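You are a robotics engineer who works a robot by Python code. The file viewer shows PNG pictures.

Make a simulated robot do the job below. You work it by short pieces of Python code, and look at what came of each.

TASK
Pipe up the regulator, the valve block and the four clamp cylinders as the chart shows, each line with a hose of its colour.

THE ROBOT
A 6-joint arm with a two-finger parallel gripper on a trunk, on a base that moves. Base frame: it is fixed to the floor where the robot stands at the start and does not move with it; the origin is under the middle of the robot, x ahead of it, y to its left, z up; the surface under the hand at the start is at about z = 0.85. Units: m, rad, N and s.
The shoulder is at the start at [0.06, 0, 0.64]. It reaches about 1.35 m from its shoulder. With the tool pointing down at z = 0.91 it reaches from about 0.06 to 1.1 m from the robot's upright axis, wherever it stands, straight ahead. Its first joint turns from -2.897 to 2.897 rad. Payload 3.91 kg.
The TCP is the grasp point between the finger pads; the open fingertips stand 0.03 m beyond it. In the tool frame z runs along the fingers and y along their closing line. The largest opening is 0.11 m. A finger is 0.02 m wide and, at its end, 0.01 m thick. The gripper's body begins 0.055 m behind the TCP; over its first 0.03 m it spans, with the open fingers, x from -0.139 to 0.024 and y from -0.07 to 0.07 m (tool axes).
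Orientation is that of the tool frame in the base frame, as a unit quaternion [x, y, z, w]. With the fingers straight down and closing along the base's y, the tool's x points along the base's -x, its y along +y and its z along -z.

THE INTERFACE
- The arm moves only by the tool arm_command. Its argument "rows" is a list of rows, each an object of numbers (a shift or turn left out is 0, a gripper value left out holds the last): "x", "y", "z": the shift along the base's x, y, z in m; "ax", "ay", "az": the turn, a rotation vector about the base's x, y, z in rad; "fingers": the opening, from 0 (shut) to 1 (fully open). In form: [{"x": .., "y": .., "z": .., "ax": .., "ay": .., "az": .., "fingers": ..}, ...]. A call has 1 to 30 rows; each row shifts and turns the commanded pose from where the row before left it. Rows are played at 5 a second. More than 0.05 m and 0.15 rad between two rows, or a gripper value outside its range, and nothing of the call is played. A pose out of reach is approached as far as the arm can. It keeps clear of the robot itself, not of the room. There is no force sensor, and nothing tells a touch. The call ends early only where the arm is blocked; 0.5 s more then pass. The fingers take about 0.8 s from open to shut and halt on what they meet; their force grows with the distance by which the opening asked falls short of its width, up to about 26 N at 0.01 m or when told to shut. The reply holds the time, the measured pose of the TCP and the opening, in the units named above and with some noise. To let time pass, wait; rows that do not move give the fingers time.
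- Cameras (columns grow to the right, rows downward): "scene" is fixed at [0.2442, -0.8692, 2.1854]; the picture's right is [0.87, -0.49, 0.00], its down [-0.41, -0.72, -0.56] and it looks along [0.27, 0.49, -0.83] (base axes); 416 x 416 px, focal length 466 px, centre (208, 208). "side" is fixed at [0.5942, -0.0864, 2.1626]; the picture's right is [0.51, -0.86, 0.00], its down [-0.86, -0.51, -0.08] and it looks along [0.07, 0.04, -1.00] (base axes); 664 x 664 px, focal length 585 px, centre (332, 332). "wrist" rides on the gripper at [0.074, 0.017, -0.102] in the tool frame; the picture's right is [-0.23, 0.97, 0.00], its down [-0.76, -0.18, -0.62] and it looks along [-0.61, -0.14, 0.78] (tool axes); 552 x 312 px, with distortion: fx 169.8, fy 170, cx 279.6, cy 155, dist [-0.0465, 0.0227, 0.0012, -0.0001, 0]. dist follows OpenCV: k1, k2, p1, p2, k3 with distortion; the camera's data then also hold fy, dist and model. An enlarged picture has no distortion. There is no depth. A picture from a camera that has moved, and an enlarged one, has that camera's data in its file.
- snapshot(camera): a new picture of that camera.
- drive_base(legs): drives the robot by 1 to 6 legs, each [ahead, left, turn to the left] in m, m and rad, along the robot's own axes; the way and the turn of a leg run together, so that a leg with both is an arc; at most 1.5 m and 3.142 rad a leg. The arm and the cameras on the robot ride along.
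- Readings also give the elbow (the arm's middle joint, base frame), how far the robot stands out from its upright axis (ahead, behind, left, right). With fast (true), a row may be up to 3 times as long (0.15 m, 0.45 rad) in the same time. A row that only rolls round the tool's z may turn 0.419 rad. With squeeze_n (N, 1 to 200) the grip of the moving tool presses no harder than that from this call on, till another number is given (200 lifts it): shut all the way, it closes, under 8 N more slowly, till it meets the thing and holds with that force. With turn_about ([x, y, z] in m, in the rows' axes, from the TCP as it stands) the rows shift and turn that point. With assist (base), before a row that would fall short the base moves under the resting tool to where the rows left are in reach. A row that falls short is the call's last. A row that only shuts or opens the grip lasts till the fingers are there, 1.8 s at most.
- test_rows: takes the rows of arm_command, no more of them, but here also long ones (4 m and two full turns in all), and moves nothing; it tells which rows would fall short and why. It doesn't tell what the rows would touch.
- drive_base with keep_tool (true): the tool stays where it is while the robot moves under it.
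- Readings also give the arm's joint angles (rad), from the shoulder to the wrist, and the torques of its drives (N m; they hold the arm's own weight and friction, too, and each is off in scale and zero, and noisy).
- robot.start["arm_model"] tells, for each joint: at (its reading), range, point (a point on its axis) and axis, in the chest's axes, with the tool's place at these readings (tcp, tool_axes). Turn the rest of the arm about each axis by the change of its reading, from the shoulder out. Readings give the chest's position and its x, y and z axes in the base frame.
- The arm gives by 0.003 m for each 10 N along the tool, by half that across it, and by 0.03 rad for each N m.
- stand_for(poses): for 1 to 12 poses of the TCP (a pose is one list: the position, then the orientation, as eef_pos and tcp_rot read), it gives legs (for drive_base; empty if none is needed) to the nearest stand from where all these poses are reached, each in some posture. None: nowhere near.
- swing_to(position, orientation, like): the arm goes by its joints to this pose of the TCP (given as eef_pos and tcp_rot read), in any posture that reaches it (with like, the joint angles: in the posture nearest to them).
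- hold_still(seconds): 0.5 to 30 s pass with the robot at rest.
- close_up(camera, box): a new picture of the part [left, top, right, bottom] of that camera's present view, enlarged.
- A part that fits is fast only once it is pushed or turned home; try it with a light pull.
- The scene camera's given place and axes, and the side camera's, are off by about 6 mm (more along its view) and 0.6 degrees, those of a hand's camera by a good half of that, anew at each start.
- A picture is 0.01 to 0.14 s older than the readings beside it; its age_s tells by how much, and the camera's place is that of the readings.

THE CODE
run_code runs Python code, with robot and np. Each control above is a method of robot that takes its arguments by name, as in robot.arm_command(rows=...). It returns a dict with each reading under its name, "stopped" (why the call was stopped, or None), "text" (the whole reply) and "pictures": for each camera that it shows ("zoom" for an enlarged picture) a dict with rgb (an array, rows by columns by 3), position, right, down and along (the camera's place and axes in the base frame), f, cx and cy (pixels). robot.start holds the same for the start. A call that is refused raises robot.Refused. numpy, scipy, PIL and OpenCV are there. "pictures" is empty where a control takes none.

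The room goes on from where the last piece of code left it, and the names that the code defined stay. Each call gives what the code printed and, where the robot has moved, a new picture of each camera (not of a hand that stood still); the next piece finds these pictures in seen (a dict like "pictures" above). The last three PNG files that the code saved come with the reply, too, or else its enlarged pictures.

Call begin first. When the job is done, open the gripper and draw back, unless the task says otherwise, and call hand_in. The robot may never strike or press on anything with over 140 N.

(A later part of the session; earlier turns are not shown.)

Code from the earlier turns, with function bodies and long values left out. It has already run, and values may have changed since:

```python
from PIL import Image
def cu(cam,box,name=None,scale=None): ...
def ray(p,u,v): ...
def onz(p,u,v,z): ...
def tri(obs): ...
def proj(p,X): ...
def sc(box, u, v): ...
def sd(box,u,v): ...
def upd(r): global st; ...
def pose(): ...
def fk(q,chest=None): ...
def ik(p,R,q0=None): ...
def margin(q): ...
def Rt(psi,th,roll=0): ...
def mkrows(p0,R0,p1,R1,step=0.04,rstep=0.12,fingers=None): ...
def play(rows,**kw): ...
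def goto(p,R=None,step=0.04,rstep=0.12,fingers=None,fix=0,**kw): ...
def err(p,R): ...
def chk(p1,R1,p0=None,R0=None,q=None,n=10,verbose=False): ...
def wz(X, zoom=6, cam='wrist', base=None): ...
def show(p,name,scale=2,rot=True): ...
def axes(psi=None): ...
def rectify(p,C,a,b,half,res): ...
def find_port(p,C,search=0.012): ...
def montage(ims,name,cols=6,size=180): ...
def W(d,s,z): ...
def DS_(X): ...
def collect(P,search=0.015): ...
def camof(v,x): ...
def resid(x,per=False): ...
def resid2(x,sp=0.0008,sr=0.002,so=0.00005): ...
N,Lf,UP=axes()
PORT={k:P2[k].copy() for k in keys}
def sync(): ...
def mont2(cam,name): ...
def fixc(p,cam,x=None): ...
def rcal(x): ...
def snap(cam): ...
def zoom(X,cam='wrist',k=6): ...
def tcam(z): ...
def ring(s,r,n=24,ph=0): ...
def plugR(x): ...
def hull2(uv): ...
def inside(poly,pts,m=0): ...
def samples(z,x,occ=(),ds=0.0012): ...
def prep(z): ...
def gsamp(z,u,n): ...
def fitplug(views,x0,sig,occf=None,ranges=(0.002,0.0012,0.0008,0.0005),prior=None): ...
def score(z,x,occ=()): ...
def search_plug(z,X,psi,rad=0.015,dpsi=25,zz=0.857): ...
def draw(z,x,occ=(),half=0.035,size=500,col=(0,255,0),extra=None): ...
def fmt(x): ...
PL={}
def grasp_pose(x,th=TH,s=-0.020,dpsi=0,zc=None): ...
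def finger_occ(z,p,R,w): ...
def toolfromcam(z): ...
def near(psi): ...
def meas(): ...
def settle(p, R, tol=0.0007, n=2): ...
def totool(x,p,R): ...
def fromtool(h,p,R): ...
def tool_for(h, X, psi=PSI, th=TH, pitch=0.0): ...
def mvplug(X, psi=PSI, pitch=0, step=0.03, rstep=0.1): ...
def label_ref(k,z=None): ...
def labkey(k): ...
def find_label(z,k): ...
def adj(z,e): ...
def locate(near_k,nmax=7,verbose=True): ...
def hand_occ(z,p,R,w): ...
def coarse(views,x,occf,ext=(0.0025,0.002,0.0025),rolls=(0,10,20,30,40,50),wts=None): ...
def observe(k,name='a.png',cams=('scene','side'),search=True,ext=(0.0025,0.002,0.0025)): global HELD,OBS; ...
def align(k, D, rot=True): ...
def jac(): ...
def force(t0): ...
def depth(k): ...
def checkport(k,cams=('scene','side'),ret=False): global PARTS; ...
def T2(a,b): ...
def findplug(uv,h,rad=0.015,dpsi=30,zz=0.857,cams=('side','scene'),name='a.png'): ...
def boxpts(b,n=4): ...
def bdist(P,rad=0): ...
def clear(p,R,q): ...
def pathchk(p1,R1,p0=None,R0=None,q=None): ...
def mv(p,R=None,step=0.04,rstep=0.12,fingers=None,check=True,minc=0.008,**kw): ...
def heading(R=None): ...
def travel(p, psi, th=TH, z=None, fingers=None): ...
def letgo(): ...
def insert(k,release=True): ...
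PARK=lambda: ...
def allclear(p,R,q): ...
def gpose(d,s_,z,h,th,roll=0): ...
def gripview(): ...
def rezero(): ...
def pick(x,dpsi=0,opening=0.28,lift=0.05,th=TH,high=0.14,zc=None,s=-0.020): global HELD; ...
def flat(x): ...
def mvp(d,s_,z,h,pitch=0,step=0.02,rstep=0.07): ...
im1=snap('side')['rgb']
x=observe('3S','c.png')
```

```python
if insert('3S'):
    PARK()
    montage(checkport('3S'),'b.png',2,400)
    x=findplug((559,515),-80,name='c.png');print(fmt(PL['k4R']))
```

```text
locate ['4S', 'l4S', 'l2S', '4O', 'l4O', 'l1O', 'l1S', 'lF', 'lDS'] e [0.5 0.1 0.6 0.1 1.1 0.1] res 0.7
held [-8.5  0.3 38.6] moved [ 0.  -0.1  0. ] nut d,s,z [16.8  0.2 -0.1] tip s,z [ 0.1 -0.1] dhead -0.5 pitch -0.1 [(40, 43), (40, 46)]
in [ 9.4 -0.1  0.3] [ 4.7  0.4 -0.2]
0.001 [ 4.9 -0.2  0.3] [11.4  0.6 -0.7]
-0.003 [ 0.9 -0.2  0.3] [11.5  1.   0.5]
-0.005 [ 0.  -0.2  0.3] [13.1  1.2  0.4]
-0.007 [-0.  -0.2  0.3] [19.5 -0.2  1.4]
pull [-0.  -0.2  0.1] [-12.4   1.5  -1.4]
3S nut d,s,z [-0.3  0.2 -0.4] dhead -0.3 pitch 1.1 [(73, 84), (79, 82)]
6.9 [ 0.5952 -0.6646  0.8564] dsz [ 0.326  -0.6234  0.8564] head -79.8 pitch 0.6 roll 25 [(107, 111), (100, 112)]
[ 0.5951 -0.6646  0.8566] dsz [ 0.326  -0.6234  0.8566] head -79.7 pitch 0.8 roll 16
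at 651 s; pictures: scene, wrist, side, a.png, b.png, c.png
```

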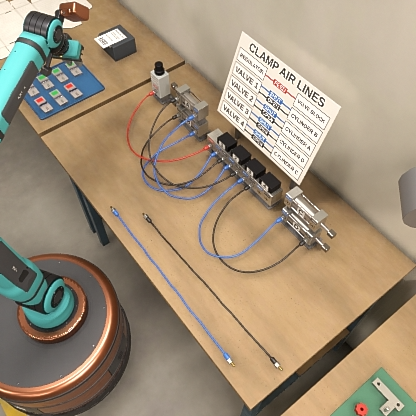

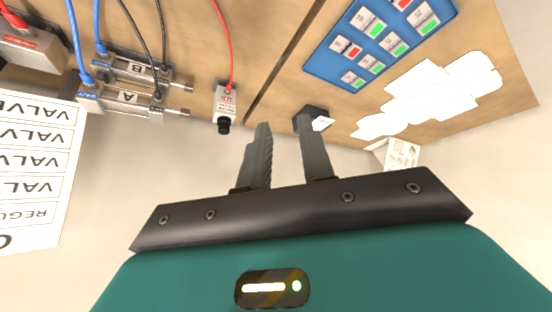

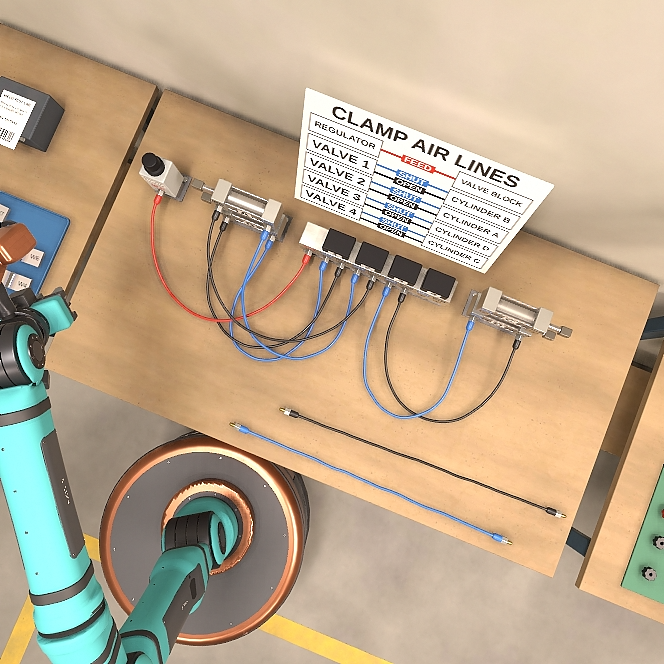

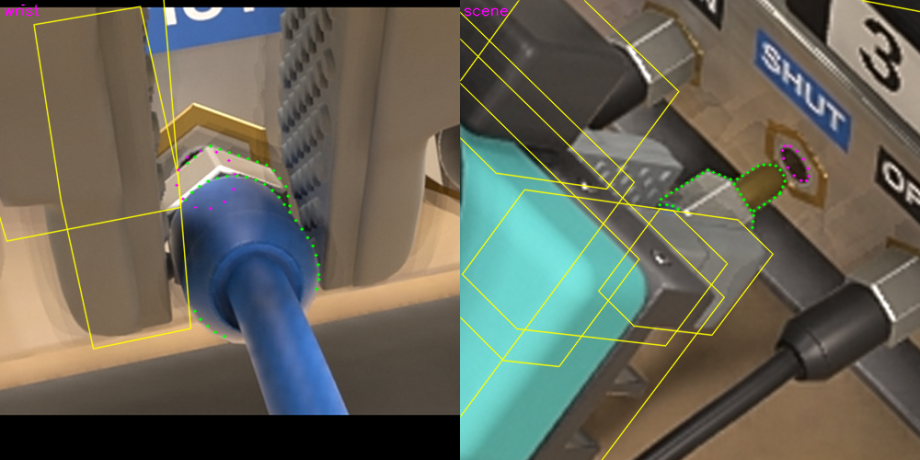

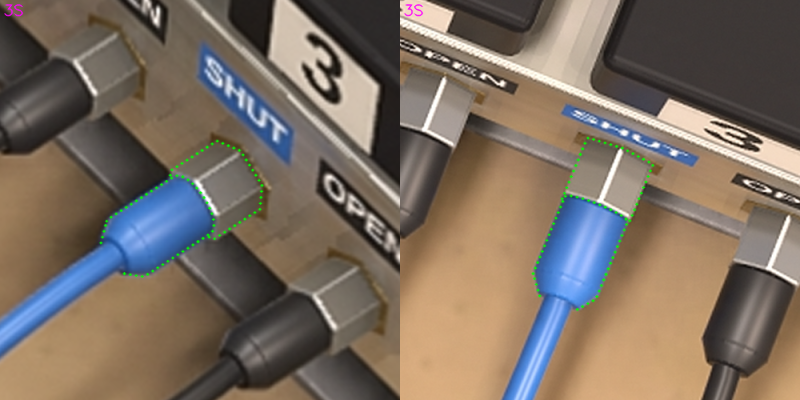

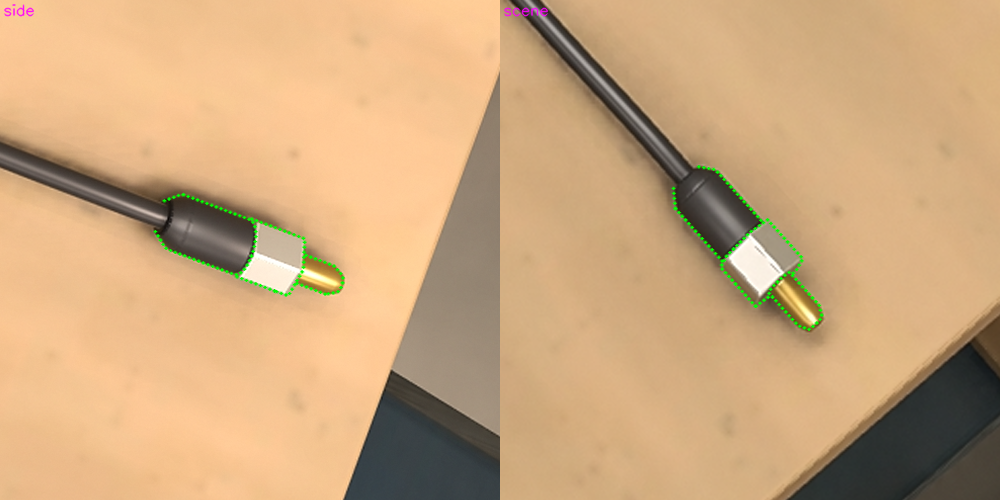

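```python
travel(W(0.3,-0.1,1.15),-10,40)
pick(flat(x),opening=0.28)
mvp(0.2,-0.56,1.02,-55,step=0.03)
mvp(0.12,-0.47,1.03,-22)
mvplug(PORT['CO']-N*0.07+UP*0.012)
mvplug(PORT['CO']-N*0.035,step=0.02)
x=observe('CO','c.png')
```

```text
rezero [ 0.4   2.27 -2.08  0.16 -0.11  0.45]
grasp err [ 0.8 -1.   0.3] width 0.0151
lifted, width 0.0151
locate ['lDO', 'CS', 'lCS', 'lDS', '4O', 'l4O', 'l4S'] e [ 0.4  0.3 -0.2  0.4  0.2 -0.6] res 0.6
held [-9.4  1.3 40.3] moved [-1.8  0.8  1.3] nut d,s,z [33.8  0.1  0.6] tip s,z [0.1 0.4] dhead -0.1 pitch -1.2 [(15, 40), (21, 28), (69, 73)]
at 675 s; pictures: scene, wrist, side, c.png
```

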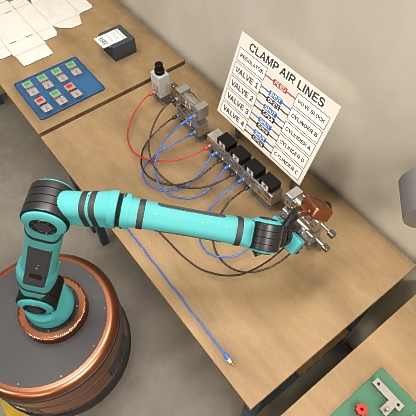

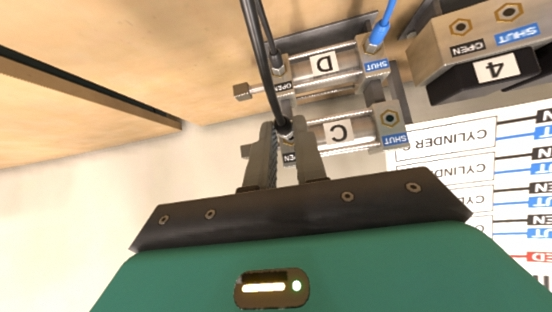

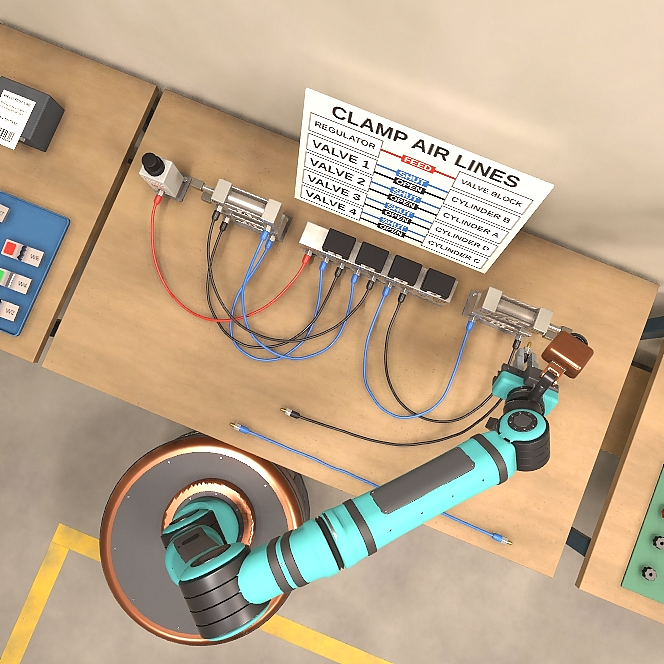

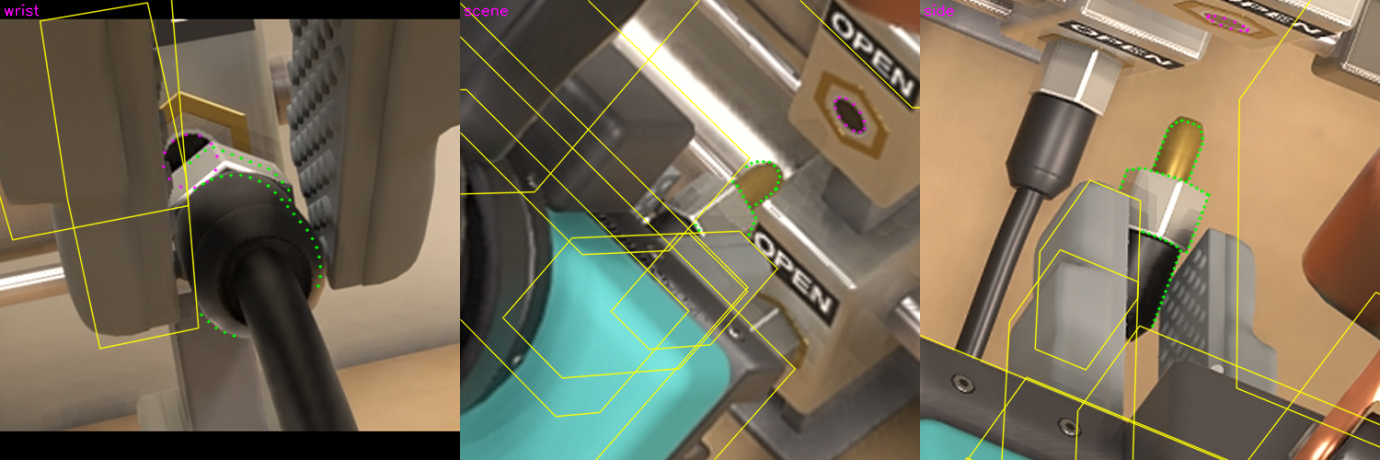

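```python
if insert('CO'):
    travel(W(0.25,-0.1,1.15),20,40)
    PARK()
    montage(checkport('CO'),'b.png',2,400)
    x=findplug((290,412),95,rad=0.03,name='c.png')
```

```text
locate ['CS', 'lCS', 'lDS', 'l4O'] e [-0.1  0.3  0.6 -0.7 -0.   0. ] res 0.7
held [-9.3  1.2 39.4] moved [ 0.1 -0.1 -1. ] nut d,s,z [15.9  0.5 -0.2] tip s,z [ 0.6 -0.1] dhead 0.8 pitch 0.7 [(34, 40), (18, 25), (70, 74)]
in [ 9.   0.1 -0.1] [ 5.7 -2.1  1.2]
0.001 [ 5.1  0.1 -0. ] [12.1 -2.8  2.8]
-0.003 [ 0.3  0.4 -0.2] [11.9 -2.7  3.6]
-0.005 [0.2 0.1 0.2] [15.  -4.   3.4]
pull [0.3 0.2 0. ] [-7.6  1.7 -1.1]
CO nut d,s,z [-0.7  0.3 -0.6] dhead 0.8 pitch 3.4 [(71, 85), (85, 85)]
7.2 [ 0.4828 -0.0341  0.8565] dsz [0.3444 0.0167 0.8565] head 98.1 pitch 1.4 roll 35 [(100, 104), (95, 100)]
at 691 s; pictures: scene, wrist, side, a.png, b.png, c.png
```

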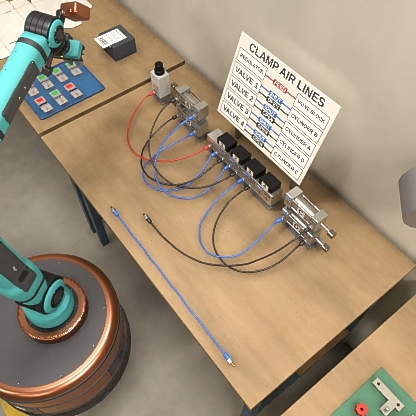

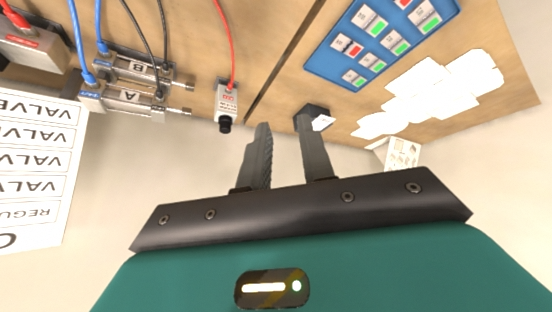

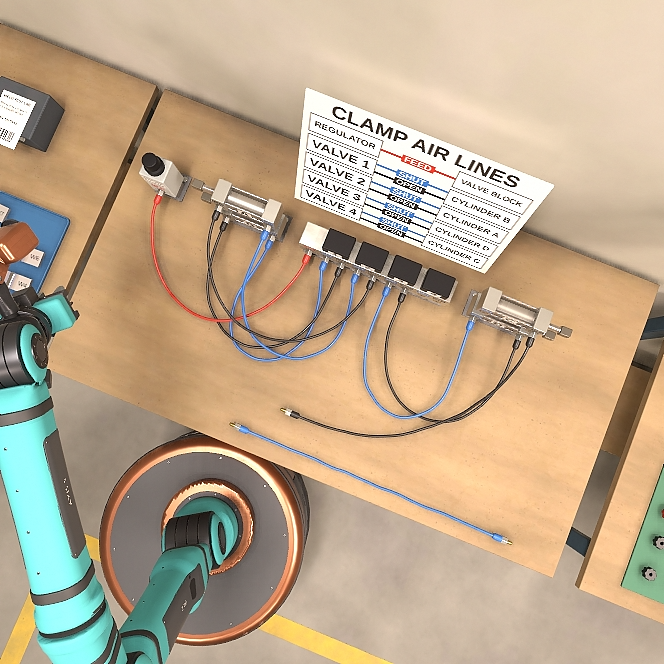

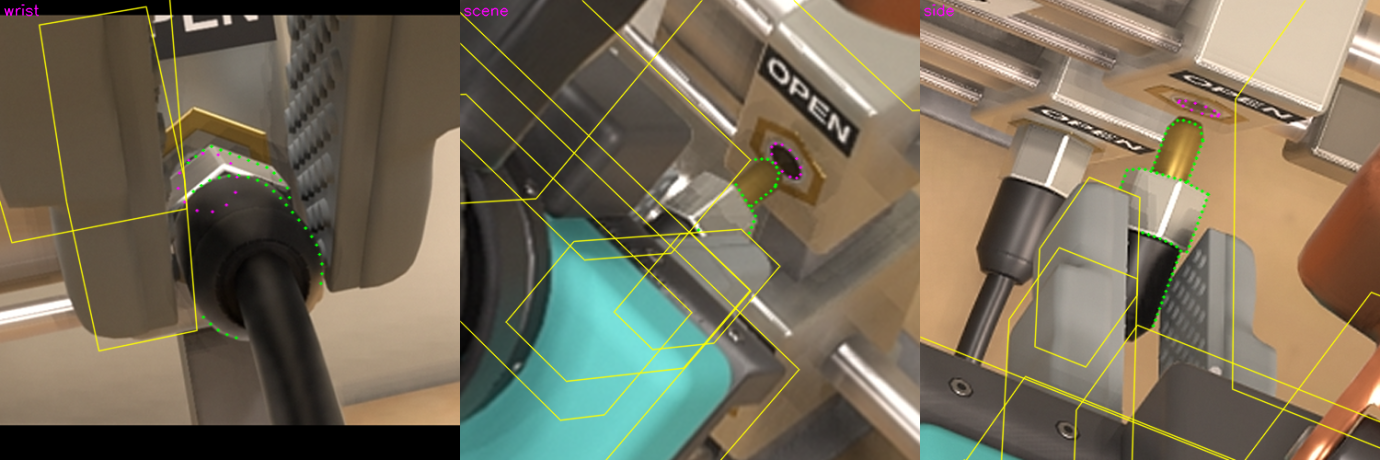

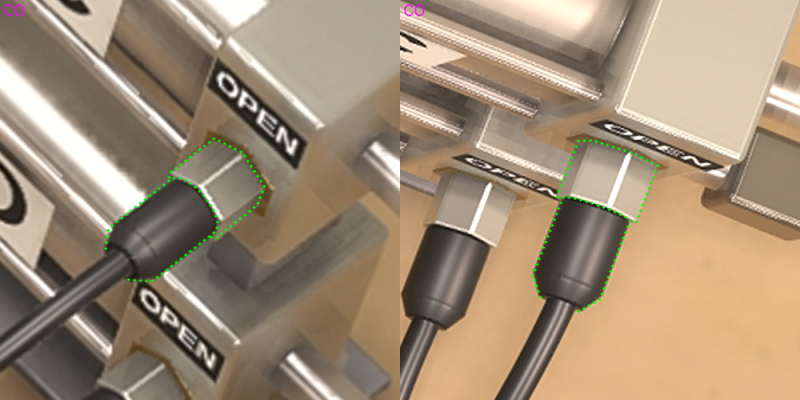

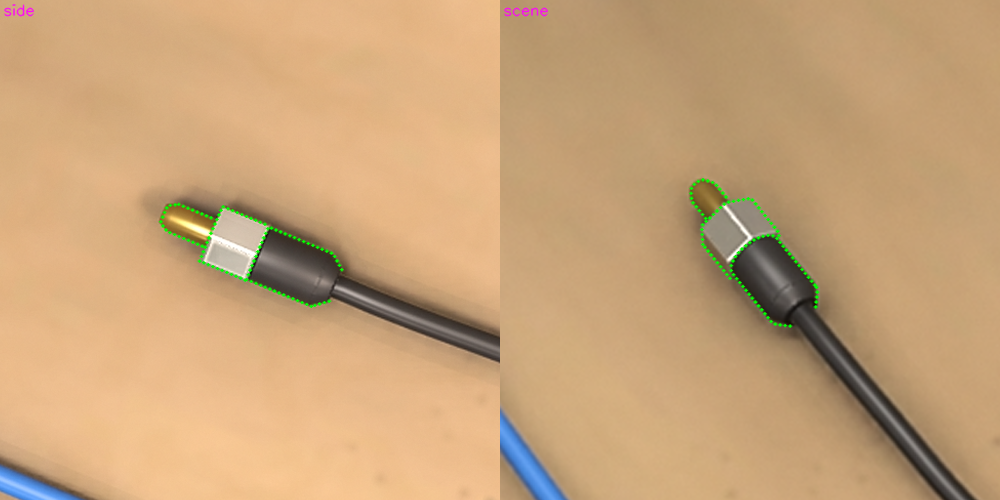

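```python
pick(flat(x),opening=0.28,lift=0.08)
mvp(0.23,-0.08,0.98,60)
mvp(0.12,-0.185,0.96,20)
mvplug(PORT['4O']-N*0.07+UP*0.02)
mvplug(PORT['4O']-N*0.04,step=0.02)
x=observe('4O','c.png')
```

```text
rezero [ 0.24 -0.49 -0.77  0.12 -0.01 -0.11]
grasp err [-0.3  0.9 -0.1] width 0.0151
lifted, width 0.0151
locate ['4S', 'l3O', 'lDS', 'l3S', 'l2O', 'l2S', 'lDO'] e [-0.6  0.4  1.5  0.2  0.7 -0.7] res 0.5
held [-8.2  0.6 38.7] moved [-0.2  0.1 -0.2] nut d,s,z [40.5 -1.7  0.2] tip s,z [-1.7  0.3] dhead -0.0 pitch 0.6 [(38, 44), (47, 48)]
at 713 s; pictures: scene, wrist, side, c.png
```

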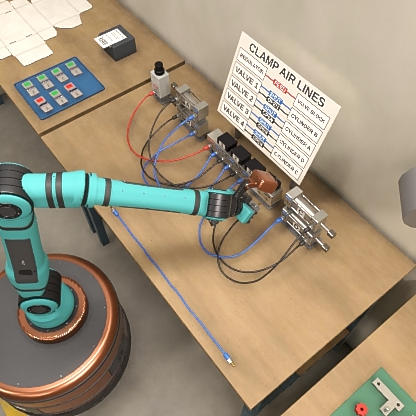

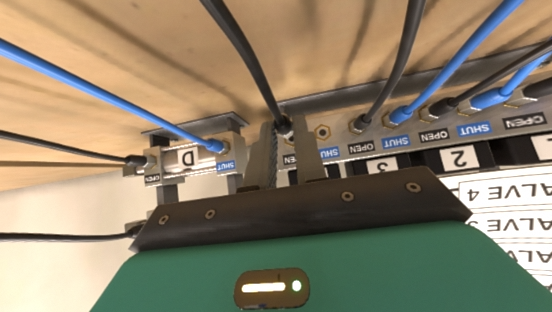

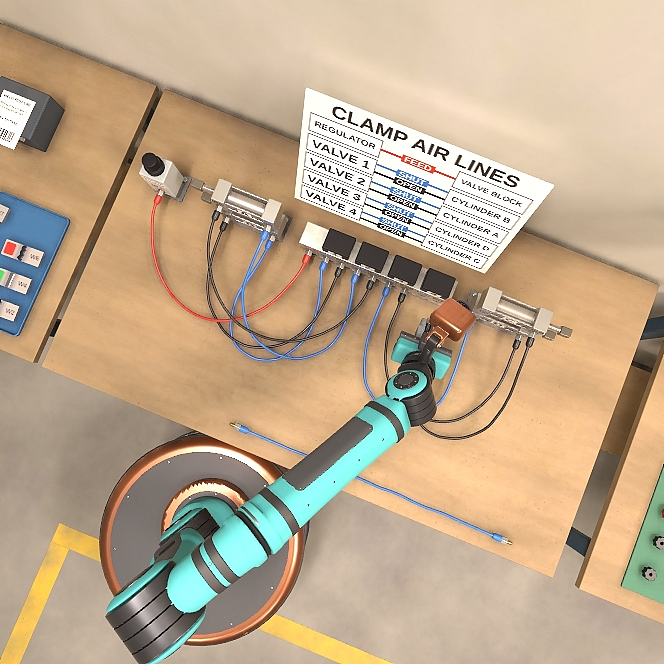

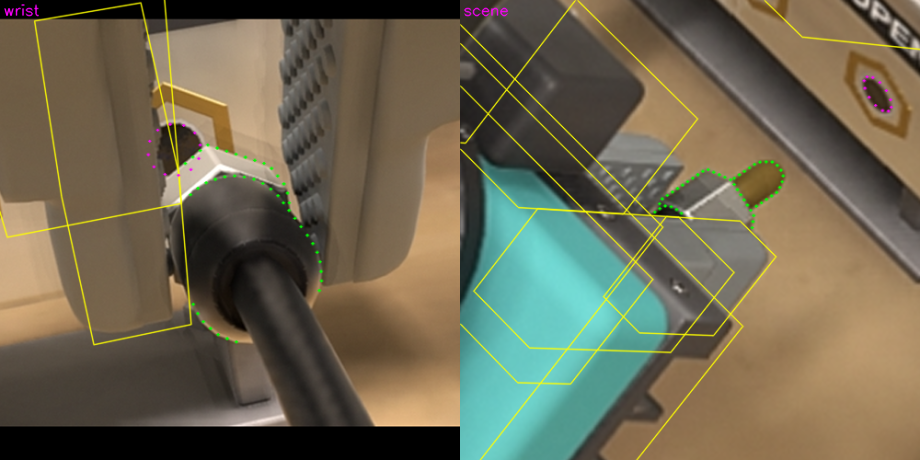

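```python
if insert('4O'):
    travel(W(0.25,-0.05,1.15),20,40)
    PARK()
    montage(checkport('4O'),'b.png',2,400)
    x=findplug((505,540),-80,name='c.png');print(fmt(PL['b4R']))
```

```text
locate ['4S', 'l3O', 'lDS', 'l3S', 'l2O', 'l2S', 'lDO'] e [ 0.7  0.2 -0.4  0.8  0.1 -0.2] res 0.4
held [-8.2  0.6 38.6] moved [ 0.   0.1 -0.1] nut d,s,z [16.5  0.7  0.5] tip s,z [0.7 0.4] dhead 0.1 pitch -0.2 [(40, 45), (41, 45)]
locate ['4S', 'l3O', 'lDS', 'l3S', 'l2O', 'l2S', 'lDO'] e [ 0.5 -0.4  1.1  0.6  1.   0.6] res 0.5
held [-8.1  0.7 38.5] moved [ 0.1  0.  -0.1] nut d,s,z [16.8 -0.2  0.1] tip s,z [-0.2  0.1] dhead 0.1 pitch -0.1 [(38, 44), (42, 45)]
in [ 9.6 -0.2  0.3] [5.1 0.6 0.2]
0.001 [ 5.1 -0.2  0.4] [12.3  1.2  2.1]
-0.003 [ 0.6 -0.1  0.3] [11.9  1.4  1. ]
-0.005 [ 0.2 -0.1  0.3] [16.2  2.   1.2]
pull [ 0.1 -0.1  0.2] [-8.3  3.1  0.4]
4O nut d,s,z [-0.7  0.  -0.3] dhead -0.9 pitch 2.2 [(70, 83), (74, 83)]
7.7 [ 0.4869 -0.5905  0.8564] dsz [ 0.4222 -0.5342  0.8564] head -79.6 pitch -0.6 roll 39 [(102, 110), (85, 108)]
[ 0.487  -0.5905  0.8564] dsz [ 0.4221 -0.5343  0.8564] head -79.5 pitch -0.4 roll -18
at 730 s; pictures: scene, wrist, side, a.png, b.png, c.png
```

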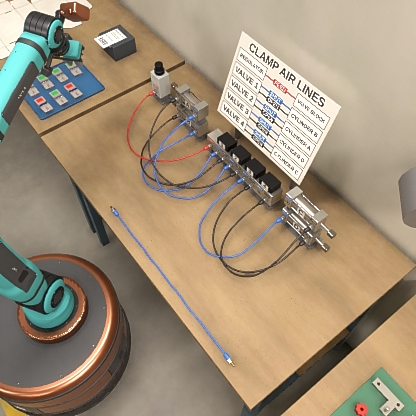

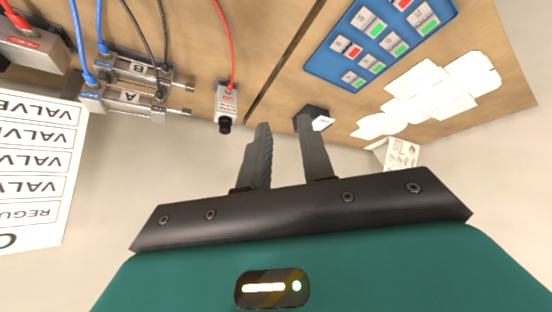

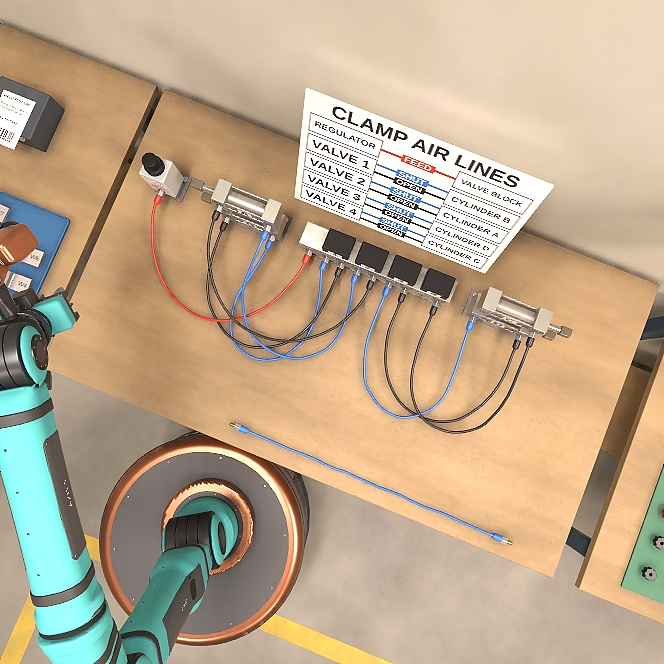

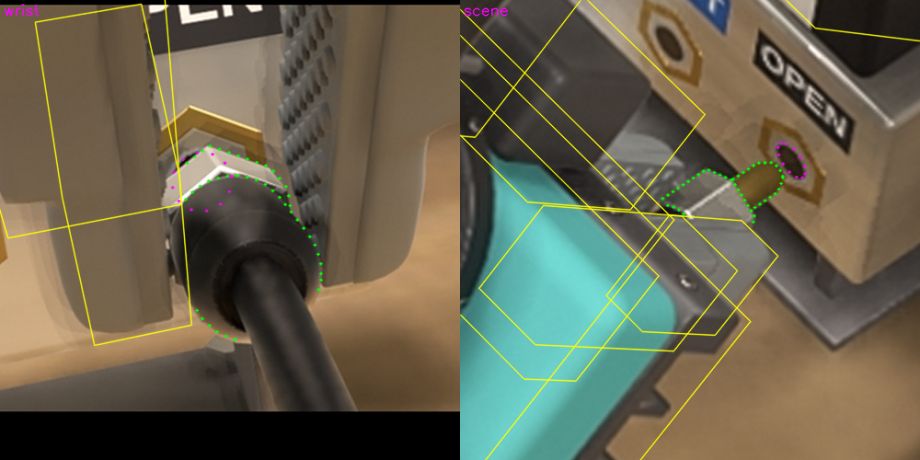

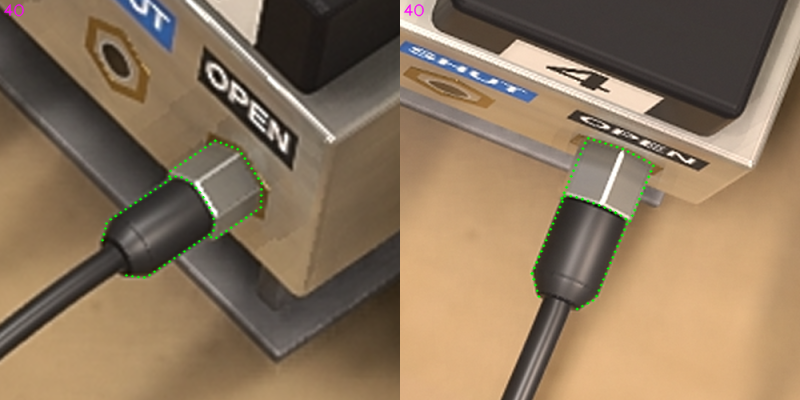

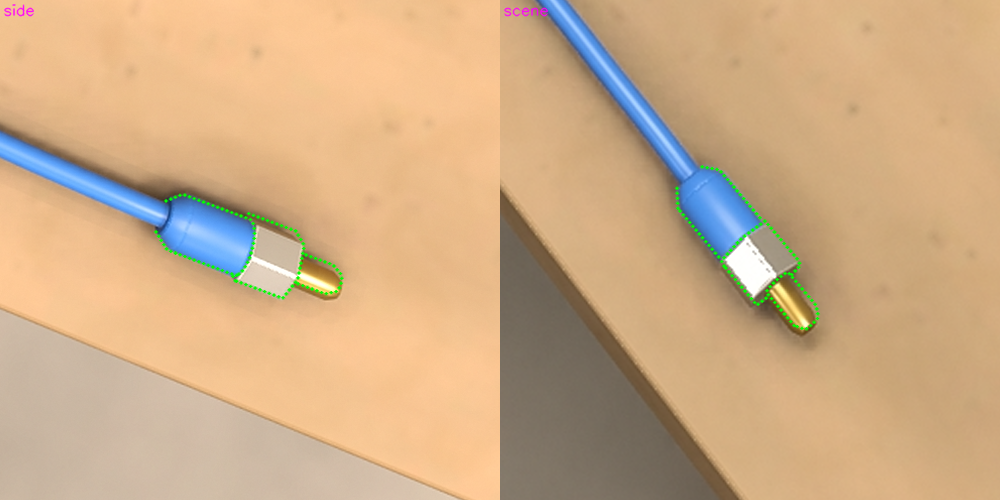

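```python
travel(W(0.3,-0.1,1.15),-10,40)
x[3]=np.radians(-81.5)
pick(flat(x),opening=0.28)
mvp(0.26,-0.52,1.02,-60,step=0.03)
mvp(0.11,-0.41,1.15,-35,step=0.025)
mvp(0.07,-0.34,1.17,-15)
im1=snap('side')['rgb'];Image.fromarray(im1).save('a.png')
mvp(0.075,-0.295,1.03,2)
mvplug(PORT['CS']-N*0.06+UP*0.01)
mvplug(PORT['CS']-N*0.035,step=0.02)
x=observe('CS','c.png')
```

```text
rezero [-1.37 -0.24  0.97  0.15  0.29  0.08]
grasp err [ 0.4 -0.5 -0.5] width 0.0149
lifted, width 0.0149
locate ['lDS', 'lCO', 'l4O', 'lDO', '4S', 'l4S', 'l3O', 'l3S'] e [ 1.4  0.6 -0.4 -0.6  0.6 -0.1] res 0.7
held [-9.7  0.8 40.7] moved [-1.1  0.3  1.7] nut d,s,z [32.7 -1.2  0.3] tip s,z [-1.1  0.4] dhead 0.6 pitch 0.5 [(38, 43), (46, 46), (11, 25)]
at 759 s; pictures: scene, wrist, side, a.png, c.png
```

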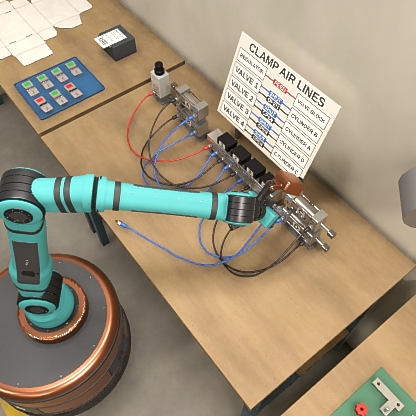

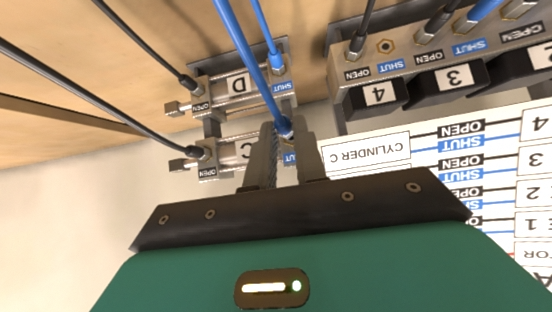

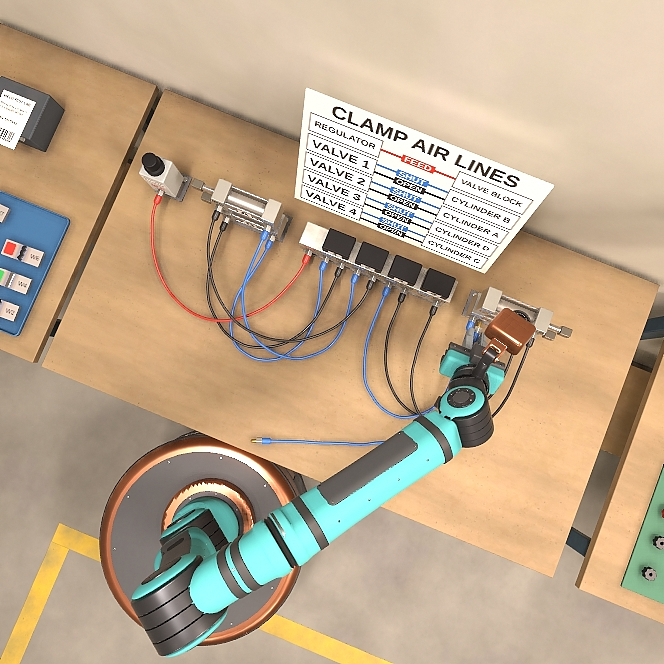

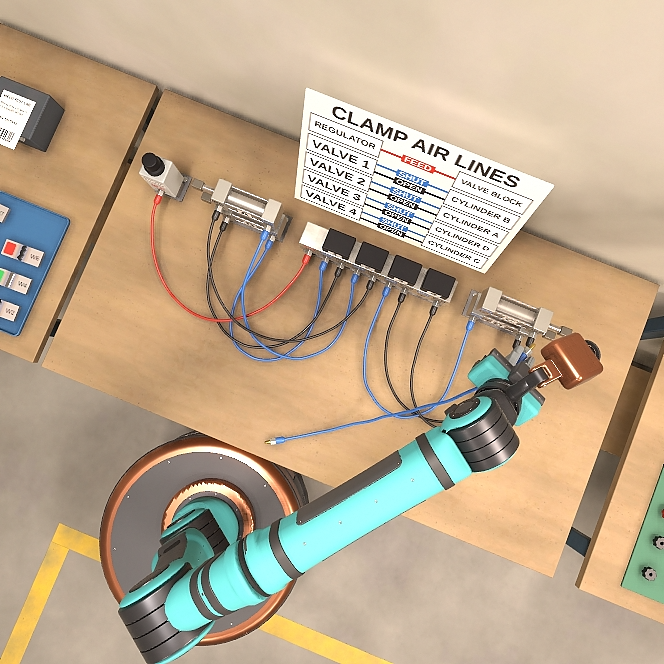

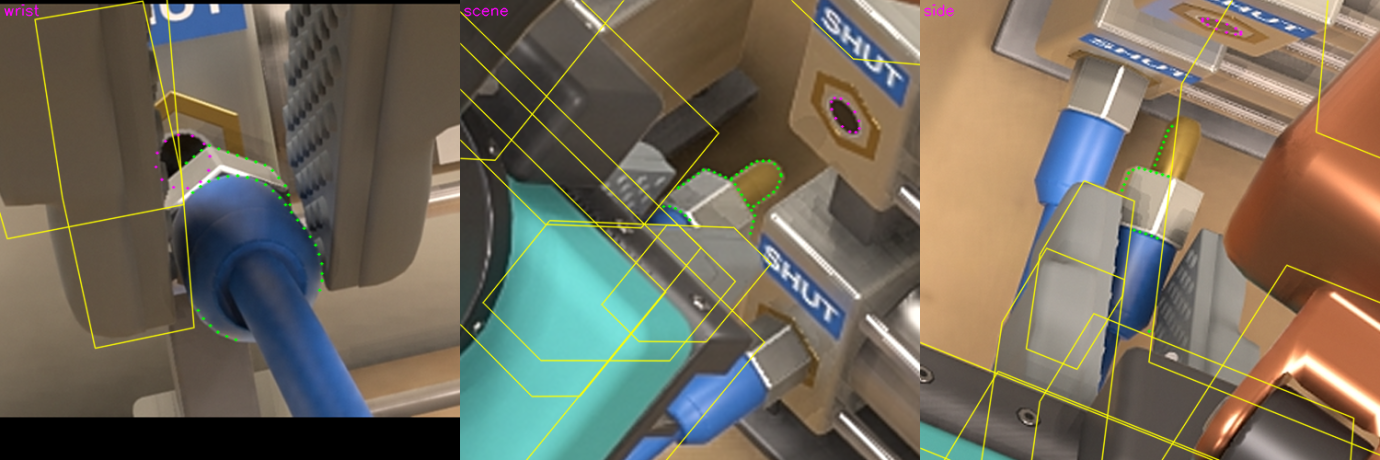

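```python
if insert('CS'):
    travel(W(0.25,-0.05,1.2),20,40)
    PARK()
    montage(checkport('CS'),'b.png',2,400)
    x=findplug((263,440),122,rad=0.035,name='c.png')
```

```text
locate ['lDS', 'lCO', 'l4O', 'lDO', '4S', 'l4S', 'l3O', 'l3S'] e [-0.3  0.7 -0.4 -1.2 -0.5 -0.4] res 0.7
held [-9.6  0.6 40.6] moved [ 0.  -0.2 -0. ] nut d,s,z [16.5 -0.  -1. ] tip s,z [-0.1 -1.2] dhead -0.4 pitch -0.7 [(40, 44), (37, 39), (15, 28)]
locate ['lDS', 'lCO', 'l4O', 'lDO', '4S', 'l4S', 'l3O', 'l3S'] e [ 0.9 -0.6  0.3  0.4  0.7  1. ] res 0.4
held [-9.8  0.6 40.7] moved [-0.2 -0.   0.1] nut d,s,z [16.6  0.5  0.1] tip s,z [0.4 0. ] dhead -0.7 pitch -0.5 [(40, 43), (38, 41), (15, 26)]
in [ 9.3 -0.1  0.3] [ 3.8 -0.1  0.7]
0.001 [ 5.  -0.1  0.3] [10.   0.2  0.3]
-0.003 [ 0.4 -0.2  0.4] [10.5 -0.1  0.7]
-0.005 [-0.4 -0.2  0.3] [13.4 -0.7  1.5]
pull [-0.5 -0.1  0.2] [-9.8  1.7 -1. ]
CS nut d,s,z [-0.8  0.5 -0.2] dhead -0.1 pitch 1.1 [(66, 83), (76, 84)]
7.5 [ 0.3961 -0.0113  0.8572] dsz [0.4268 0.052  0.8572] head 116.0 pitch 1.3 roll 9 [(102, 109), (86, 102)]
at 776 s; pictures: scene, wrist, side, a.png, b.png, c.png
```

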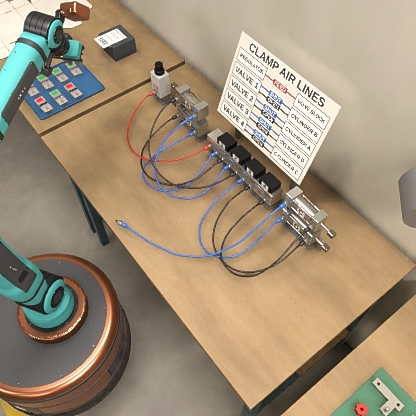

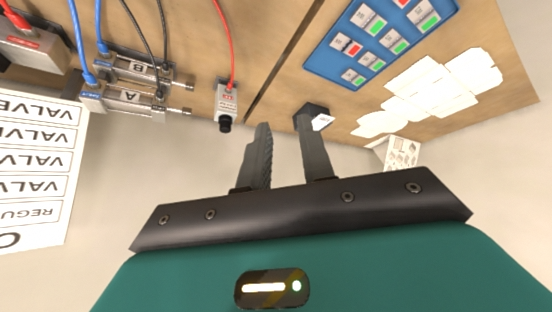

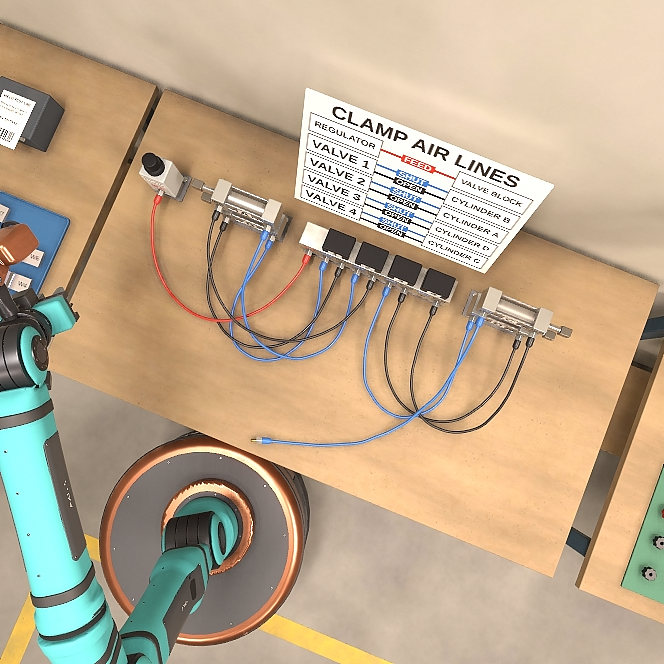

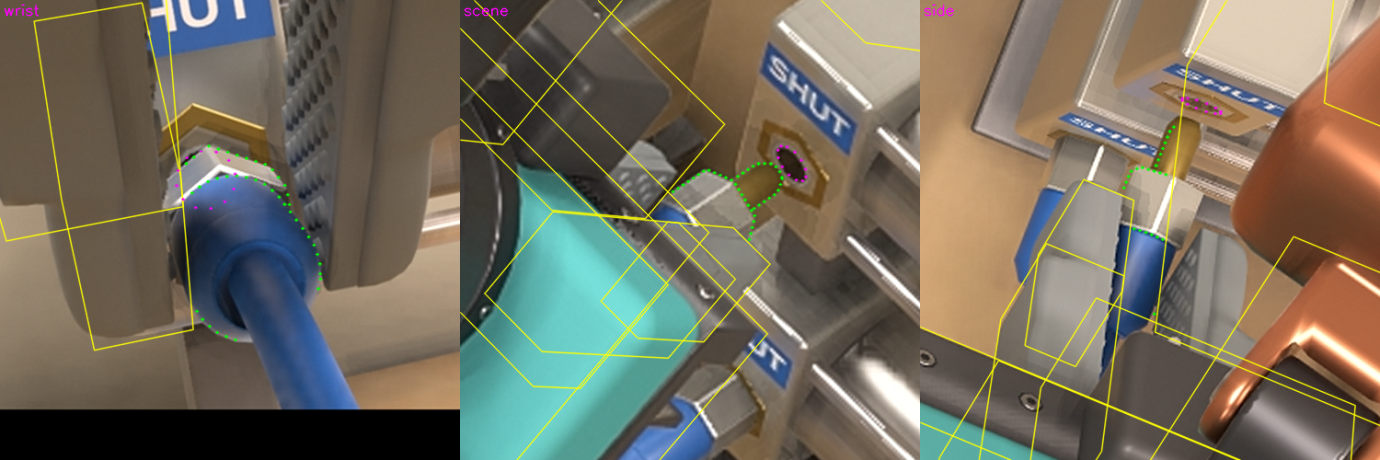

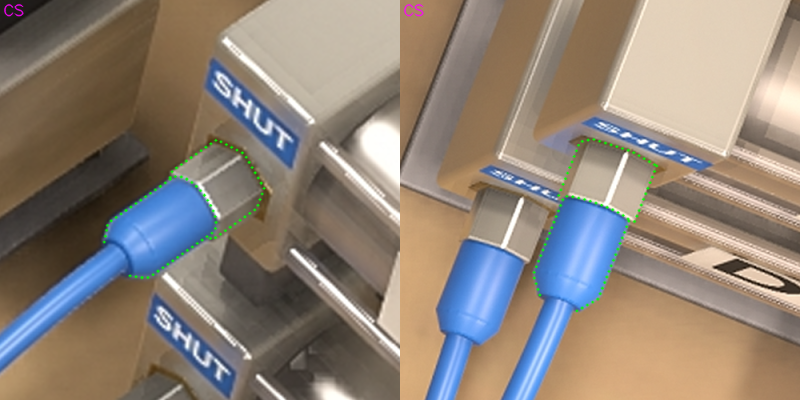

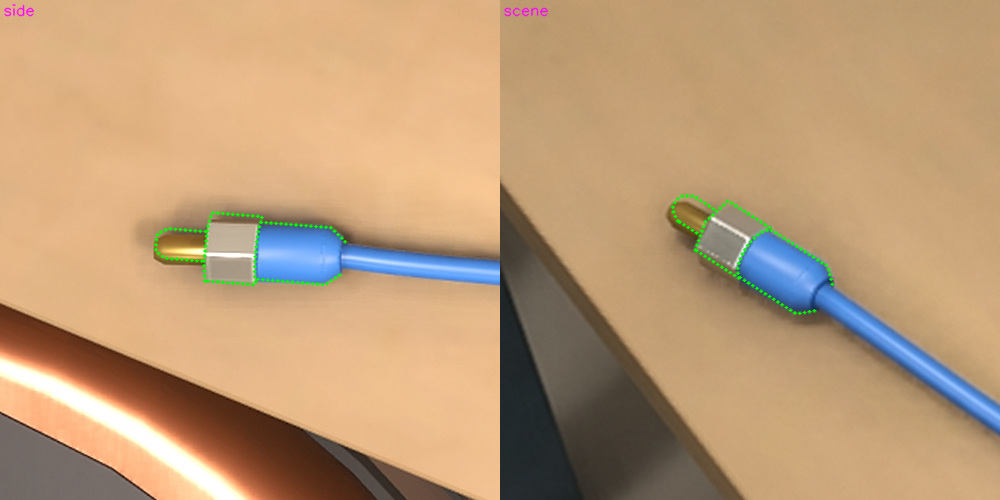

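```python
x[3]=np.radians(118.5);x[:3]-=N*0.001
pg,Rg=grasp_pose(flat(x));q,e=ik(pg,Rg,np.array([0.3,-0.3,0,2.2,0.6,1.5,-2.2]));print(q,e,margin(q),clear(pg,Rg,q))
pick(flat(x),opening=0.28,lift=0.08)
mvp(0.29,-0.02,0.99,80)
mvp(0.18,-0.11,0.98,40)
mvp(0.11,-0.157,0.955,14)
mvplug(PORT['4S']-N*0.065+UP*0.025)
mvplug(PORT['4S']-N*0.04,step=0.015)
x=observe('4S','c.png')
```

```text
[ 0.3808 -0.1692  0.      2.214   0.4746  1.733  -2.5277] 9.942667032928946e-13 0.27414405884111903 (np.float64(0.037469552621700486), 'table', 'hand')
Traceback (most recent call last):
  File "code76", line 4, in <module>
    pick(flat(x),opening=0.28,lift=0.08)
    ~~~~^^^^^^^^^^^^^^^^^^^^^^^^^^^^^^^^
  File "code52", line 5, in pick
    travel(pg+UP*high,np.degrees(x[3])+dpsi,th,fingers=opening);rezero();mv(pg+UP*high,Rg)
    ~~~~~~^^^^^^^^^^^^^^^^^^^^^^^^^^^^^^^^^^^^^^^^^^^^^^^^^^^^^
  File "code27", line 43, in travel
    for i in range(1,n+1): mv(p0+(np.array(p)-p0)*i/n,Rt(h0+(psi-h0)*i/n,th),fingers=fingers)
                           ~~^^^^^^^^^^^^^^^^^^^^^^^^^^^^^^^^^^^^^^^^^^^^^^^^^^^^^^^^^^^^^^^^
  File "code27", line 30, in mv
    if m<0.04 or e>1e-3 or w<0.12 or c[0]<minc: raise RuntimeError(f'path bad {q} margin {m} err {e} wrist {w} clear {c}')
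                                                ^^^^^^^^^^^^^^^^^^^^^^^^^^^^^^^^^^^^^^^^^^^^^^^^^^^^^^^^^^^^^^^^^^^^^^^^^^
RuntimeError: path bad [ 0.3806 -0.2326  0.      2.0045  0.5124  1.9736 -2.3932] margin 0.03354707004056934 err 1.8978909618496487e-10 wrist 1.261656707984027 clear (np.float64(0.1774695526217006), 'table', 'hand')
at 776 s; pictures: none, as the robot has not moved
```

```python
travel(W(0.38,0.12,1.04),90,45)
pick(flat(x),opening=0.28,lift=0.06,high=0.075)
mvp(0.29,-0.02,0.99,80)
mvp(0.18,-0.11,0.98,40)
mvp(0.11,-0.157,0.955,14)
mvplug(PORT['4S']-N*0.065+UP*0.025)
mvplug(PORT['4S']-N*0.04,step=0.015)
x=observe('4S','c.png')
```

```text
rezero [-1.55 -2.81  1.47 -0.04  0.23 -0.09]
grasp err [ 0.1 -0.2 -1. ] width 0.0153
lifted, width 0.0153
locate ['l3S', 'l2O', 'lDS', 'l2S', 'l1O', 'l1S', 'lDO'] e [ 0.8  0.3 -0.4  0.2 -0.3 -0.3] res 0.5
held [-9.   0.4 38.3] moved [ 0.4 -0.1 -0.9] nut d,s,z [40.9  0.6 -1. ] tip s,z [ 0.5 -0.9] dhead -0.4 pitch 0.5 [(38, 42), (47, 50)]
at 799 s; pictures: scene, wrist, side, c.png
```

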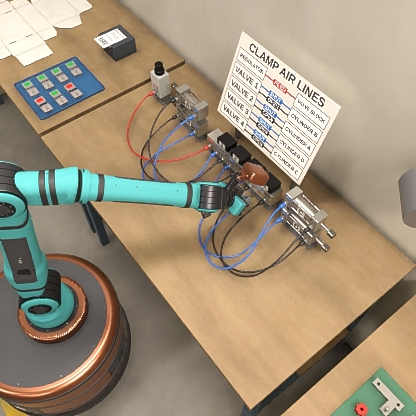

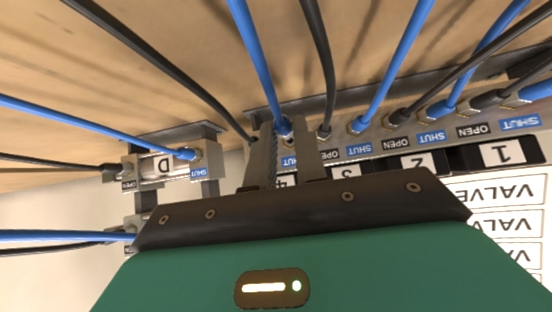

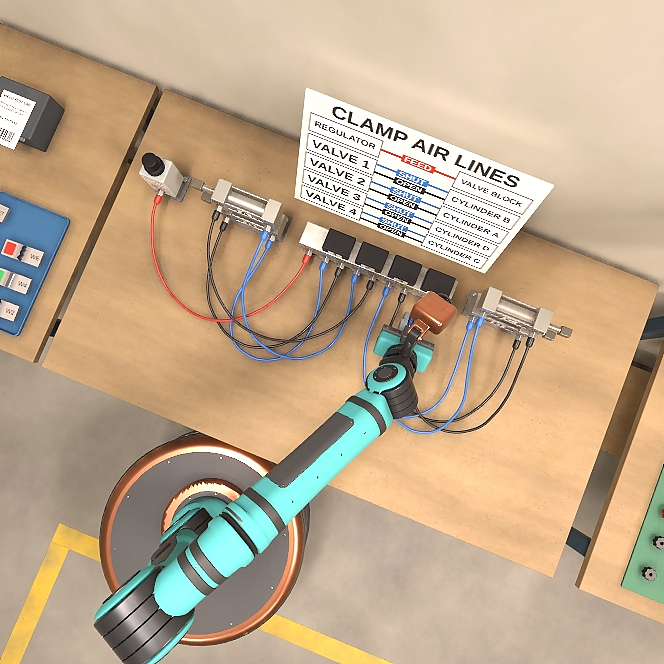

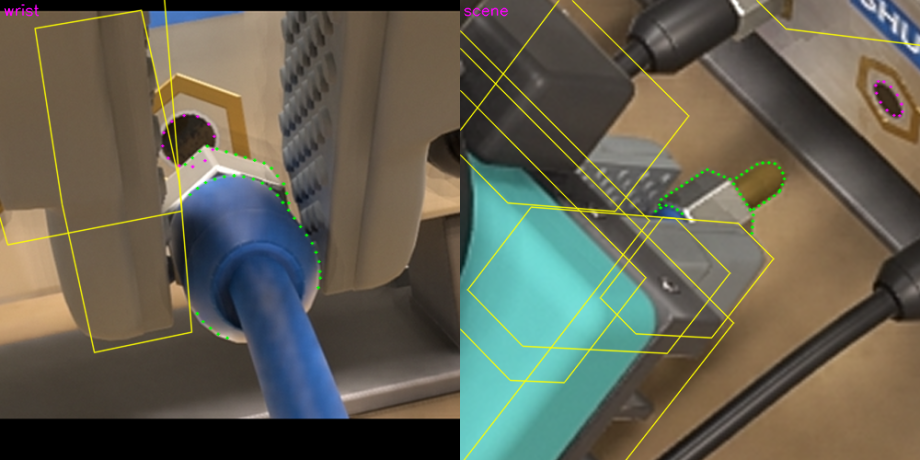

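```python
if insert('4S'):
    travel(W(0.25,-0.05,1.2),20,40)
    travel(W(0.33,0.45,1.28),50,30,fingers=1.0)
    upd(robot.hold_still(seconds=5))
    ims=[]
    for k in ['R','F','1S','BS','1O','BO','2S','AS','2O','AO','3S','DS','3O','DO','4S','CS','4O','CO']:
        ims.append(checkport(k)[0])
    montage(ims,'a.png',6,230)
    cu('side',[130,130,580,480],'b.png',1.7)
    cu('scene',[110,20,350,290],'c.png',2.5)
```

```text
locate ['l3S', 'l2O', 'lDS', 'l2S', 'l1O', 'lDO'] e [ 0.7 -0.4  0.5  0.5  0.2  0.6] res 0.3
held [-9.   0.5 38.2] moved [-0.1  0.  -0.1] nut d,s,z [15.6 -0.2 -0.6] tip s,z [-0.3 -0.4] dhead -0.4 pitch 0.6 [(39, 42), (45, 49)]
in [ 9.8 -0.2  0.3] [5.1 1.8 0.3]
0.001 [ 5.2 -0.3  0.4] [12.4  1.3  0.2]
-0.003 [ 1.2 -0.2  0.5] [13.2  1.   3.1]
-0.005 [ 0.2 -0.2  0.3] [13.6  1.   2.6]
-0.007 [ 0.  -0.4  0.4] [21.1 -1.1  2. ]
pull [ 0.1 -0.3  0.3] [-8.5  3.4  0.2]
R nut d,s,z [-0.6 -0.6  0.1] dhead -0.3 pitch 0.3 [(64, 84), (83, 87)]
F nut d,s,z [-0.1  0.2 -0.3] dhead -0.1 pitch 0.8 [(70, 83), (75, 82)]
1S nut d,s,z [-0.2  0.2 -0.2] dhead 0.1 pitch 0.3 [(71, 82), (76, 82)]
BS nut d,s,z [-0.1  0.2 -0.2] dhead -0.8 pitch 0.5 [(70, 84), (78, 83)]
1O nut d,s,z [-0.3  0.2 -0.4] dhead -0.2 pitch 1.3 [(70, 83), (75, 81)]
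BO nut d,s,z [-0.  -0.1 -0.2] dhead -0.5 pitch 0.9 [(68, 85), (77, 85)]
2S nut d,s,z [-0.1  0.2 -0.3] dhead 0.1 pitch 0.8 [(72, 83), (75, 82)]
AS nut d,s,z [-0.1  0.1 -0.3] dhead -0.4 pitch 0.9 [(75, 85), (77, 85)]
2O nut d,s,z [-0.4  0.1 -0.3] dhead 0.2 pitch 1.0 [(62, 83), (76, 81)]
AO nut d,s,z [-0.6 -0.  -0.1] dhead -0.5 pitch 1.1 [(64, 85), (75, 85)]
3S nut d,s,z [-0.3  0.2 -0.4] dhead -0.3 pitch 1.1 [(72, 84), (81, 82)]
DS nut d,s,z [-0.8  0.4 -0.3] dhead 0.1 pitch 2.1 [(70, 84), (79, 84)]
3O nut d,s,z [-0.3  0.2 -0.2] dhead -0.1 pitch 0.3 [(65, 84), (77, 82)]
DO nut d,s,z [-0.7  0.4 -0.5] dhead 0.1 pitch 2.6 [(67, 85), (74, 84)]
4S nut d,s,z [-0.3  0.2 -0.4] dhead -0.3 pitch 1.4 [(73, 83), (78, 82)]
CS nut d,s,z [-0.8  0.5 -0.3] dhead 0.0 pitch 1.3 [(67, 83), (74, 84)]
4O nut d,s,z [-0.6 -0.  -0.3] dhead -1.1 pitch 1.7 [(62, 83), (75, 83)]
CO nut d,s,z [-0.7  0.3 -0.6] dhead 0.8 pitch 3.4 [(71, 85), (85, 85)]
at 819 s; pictures: scene, wrist, side, a.png, b.png, c.png
```

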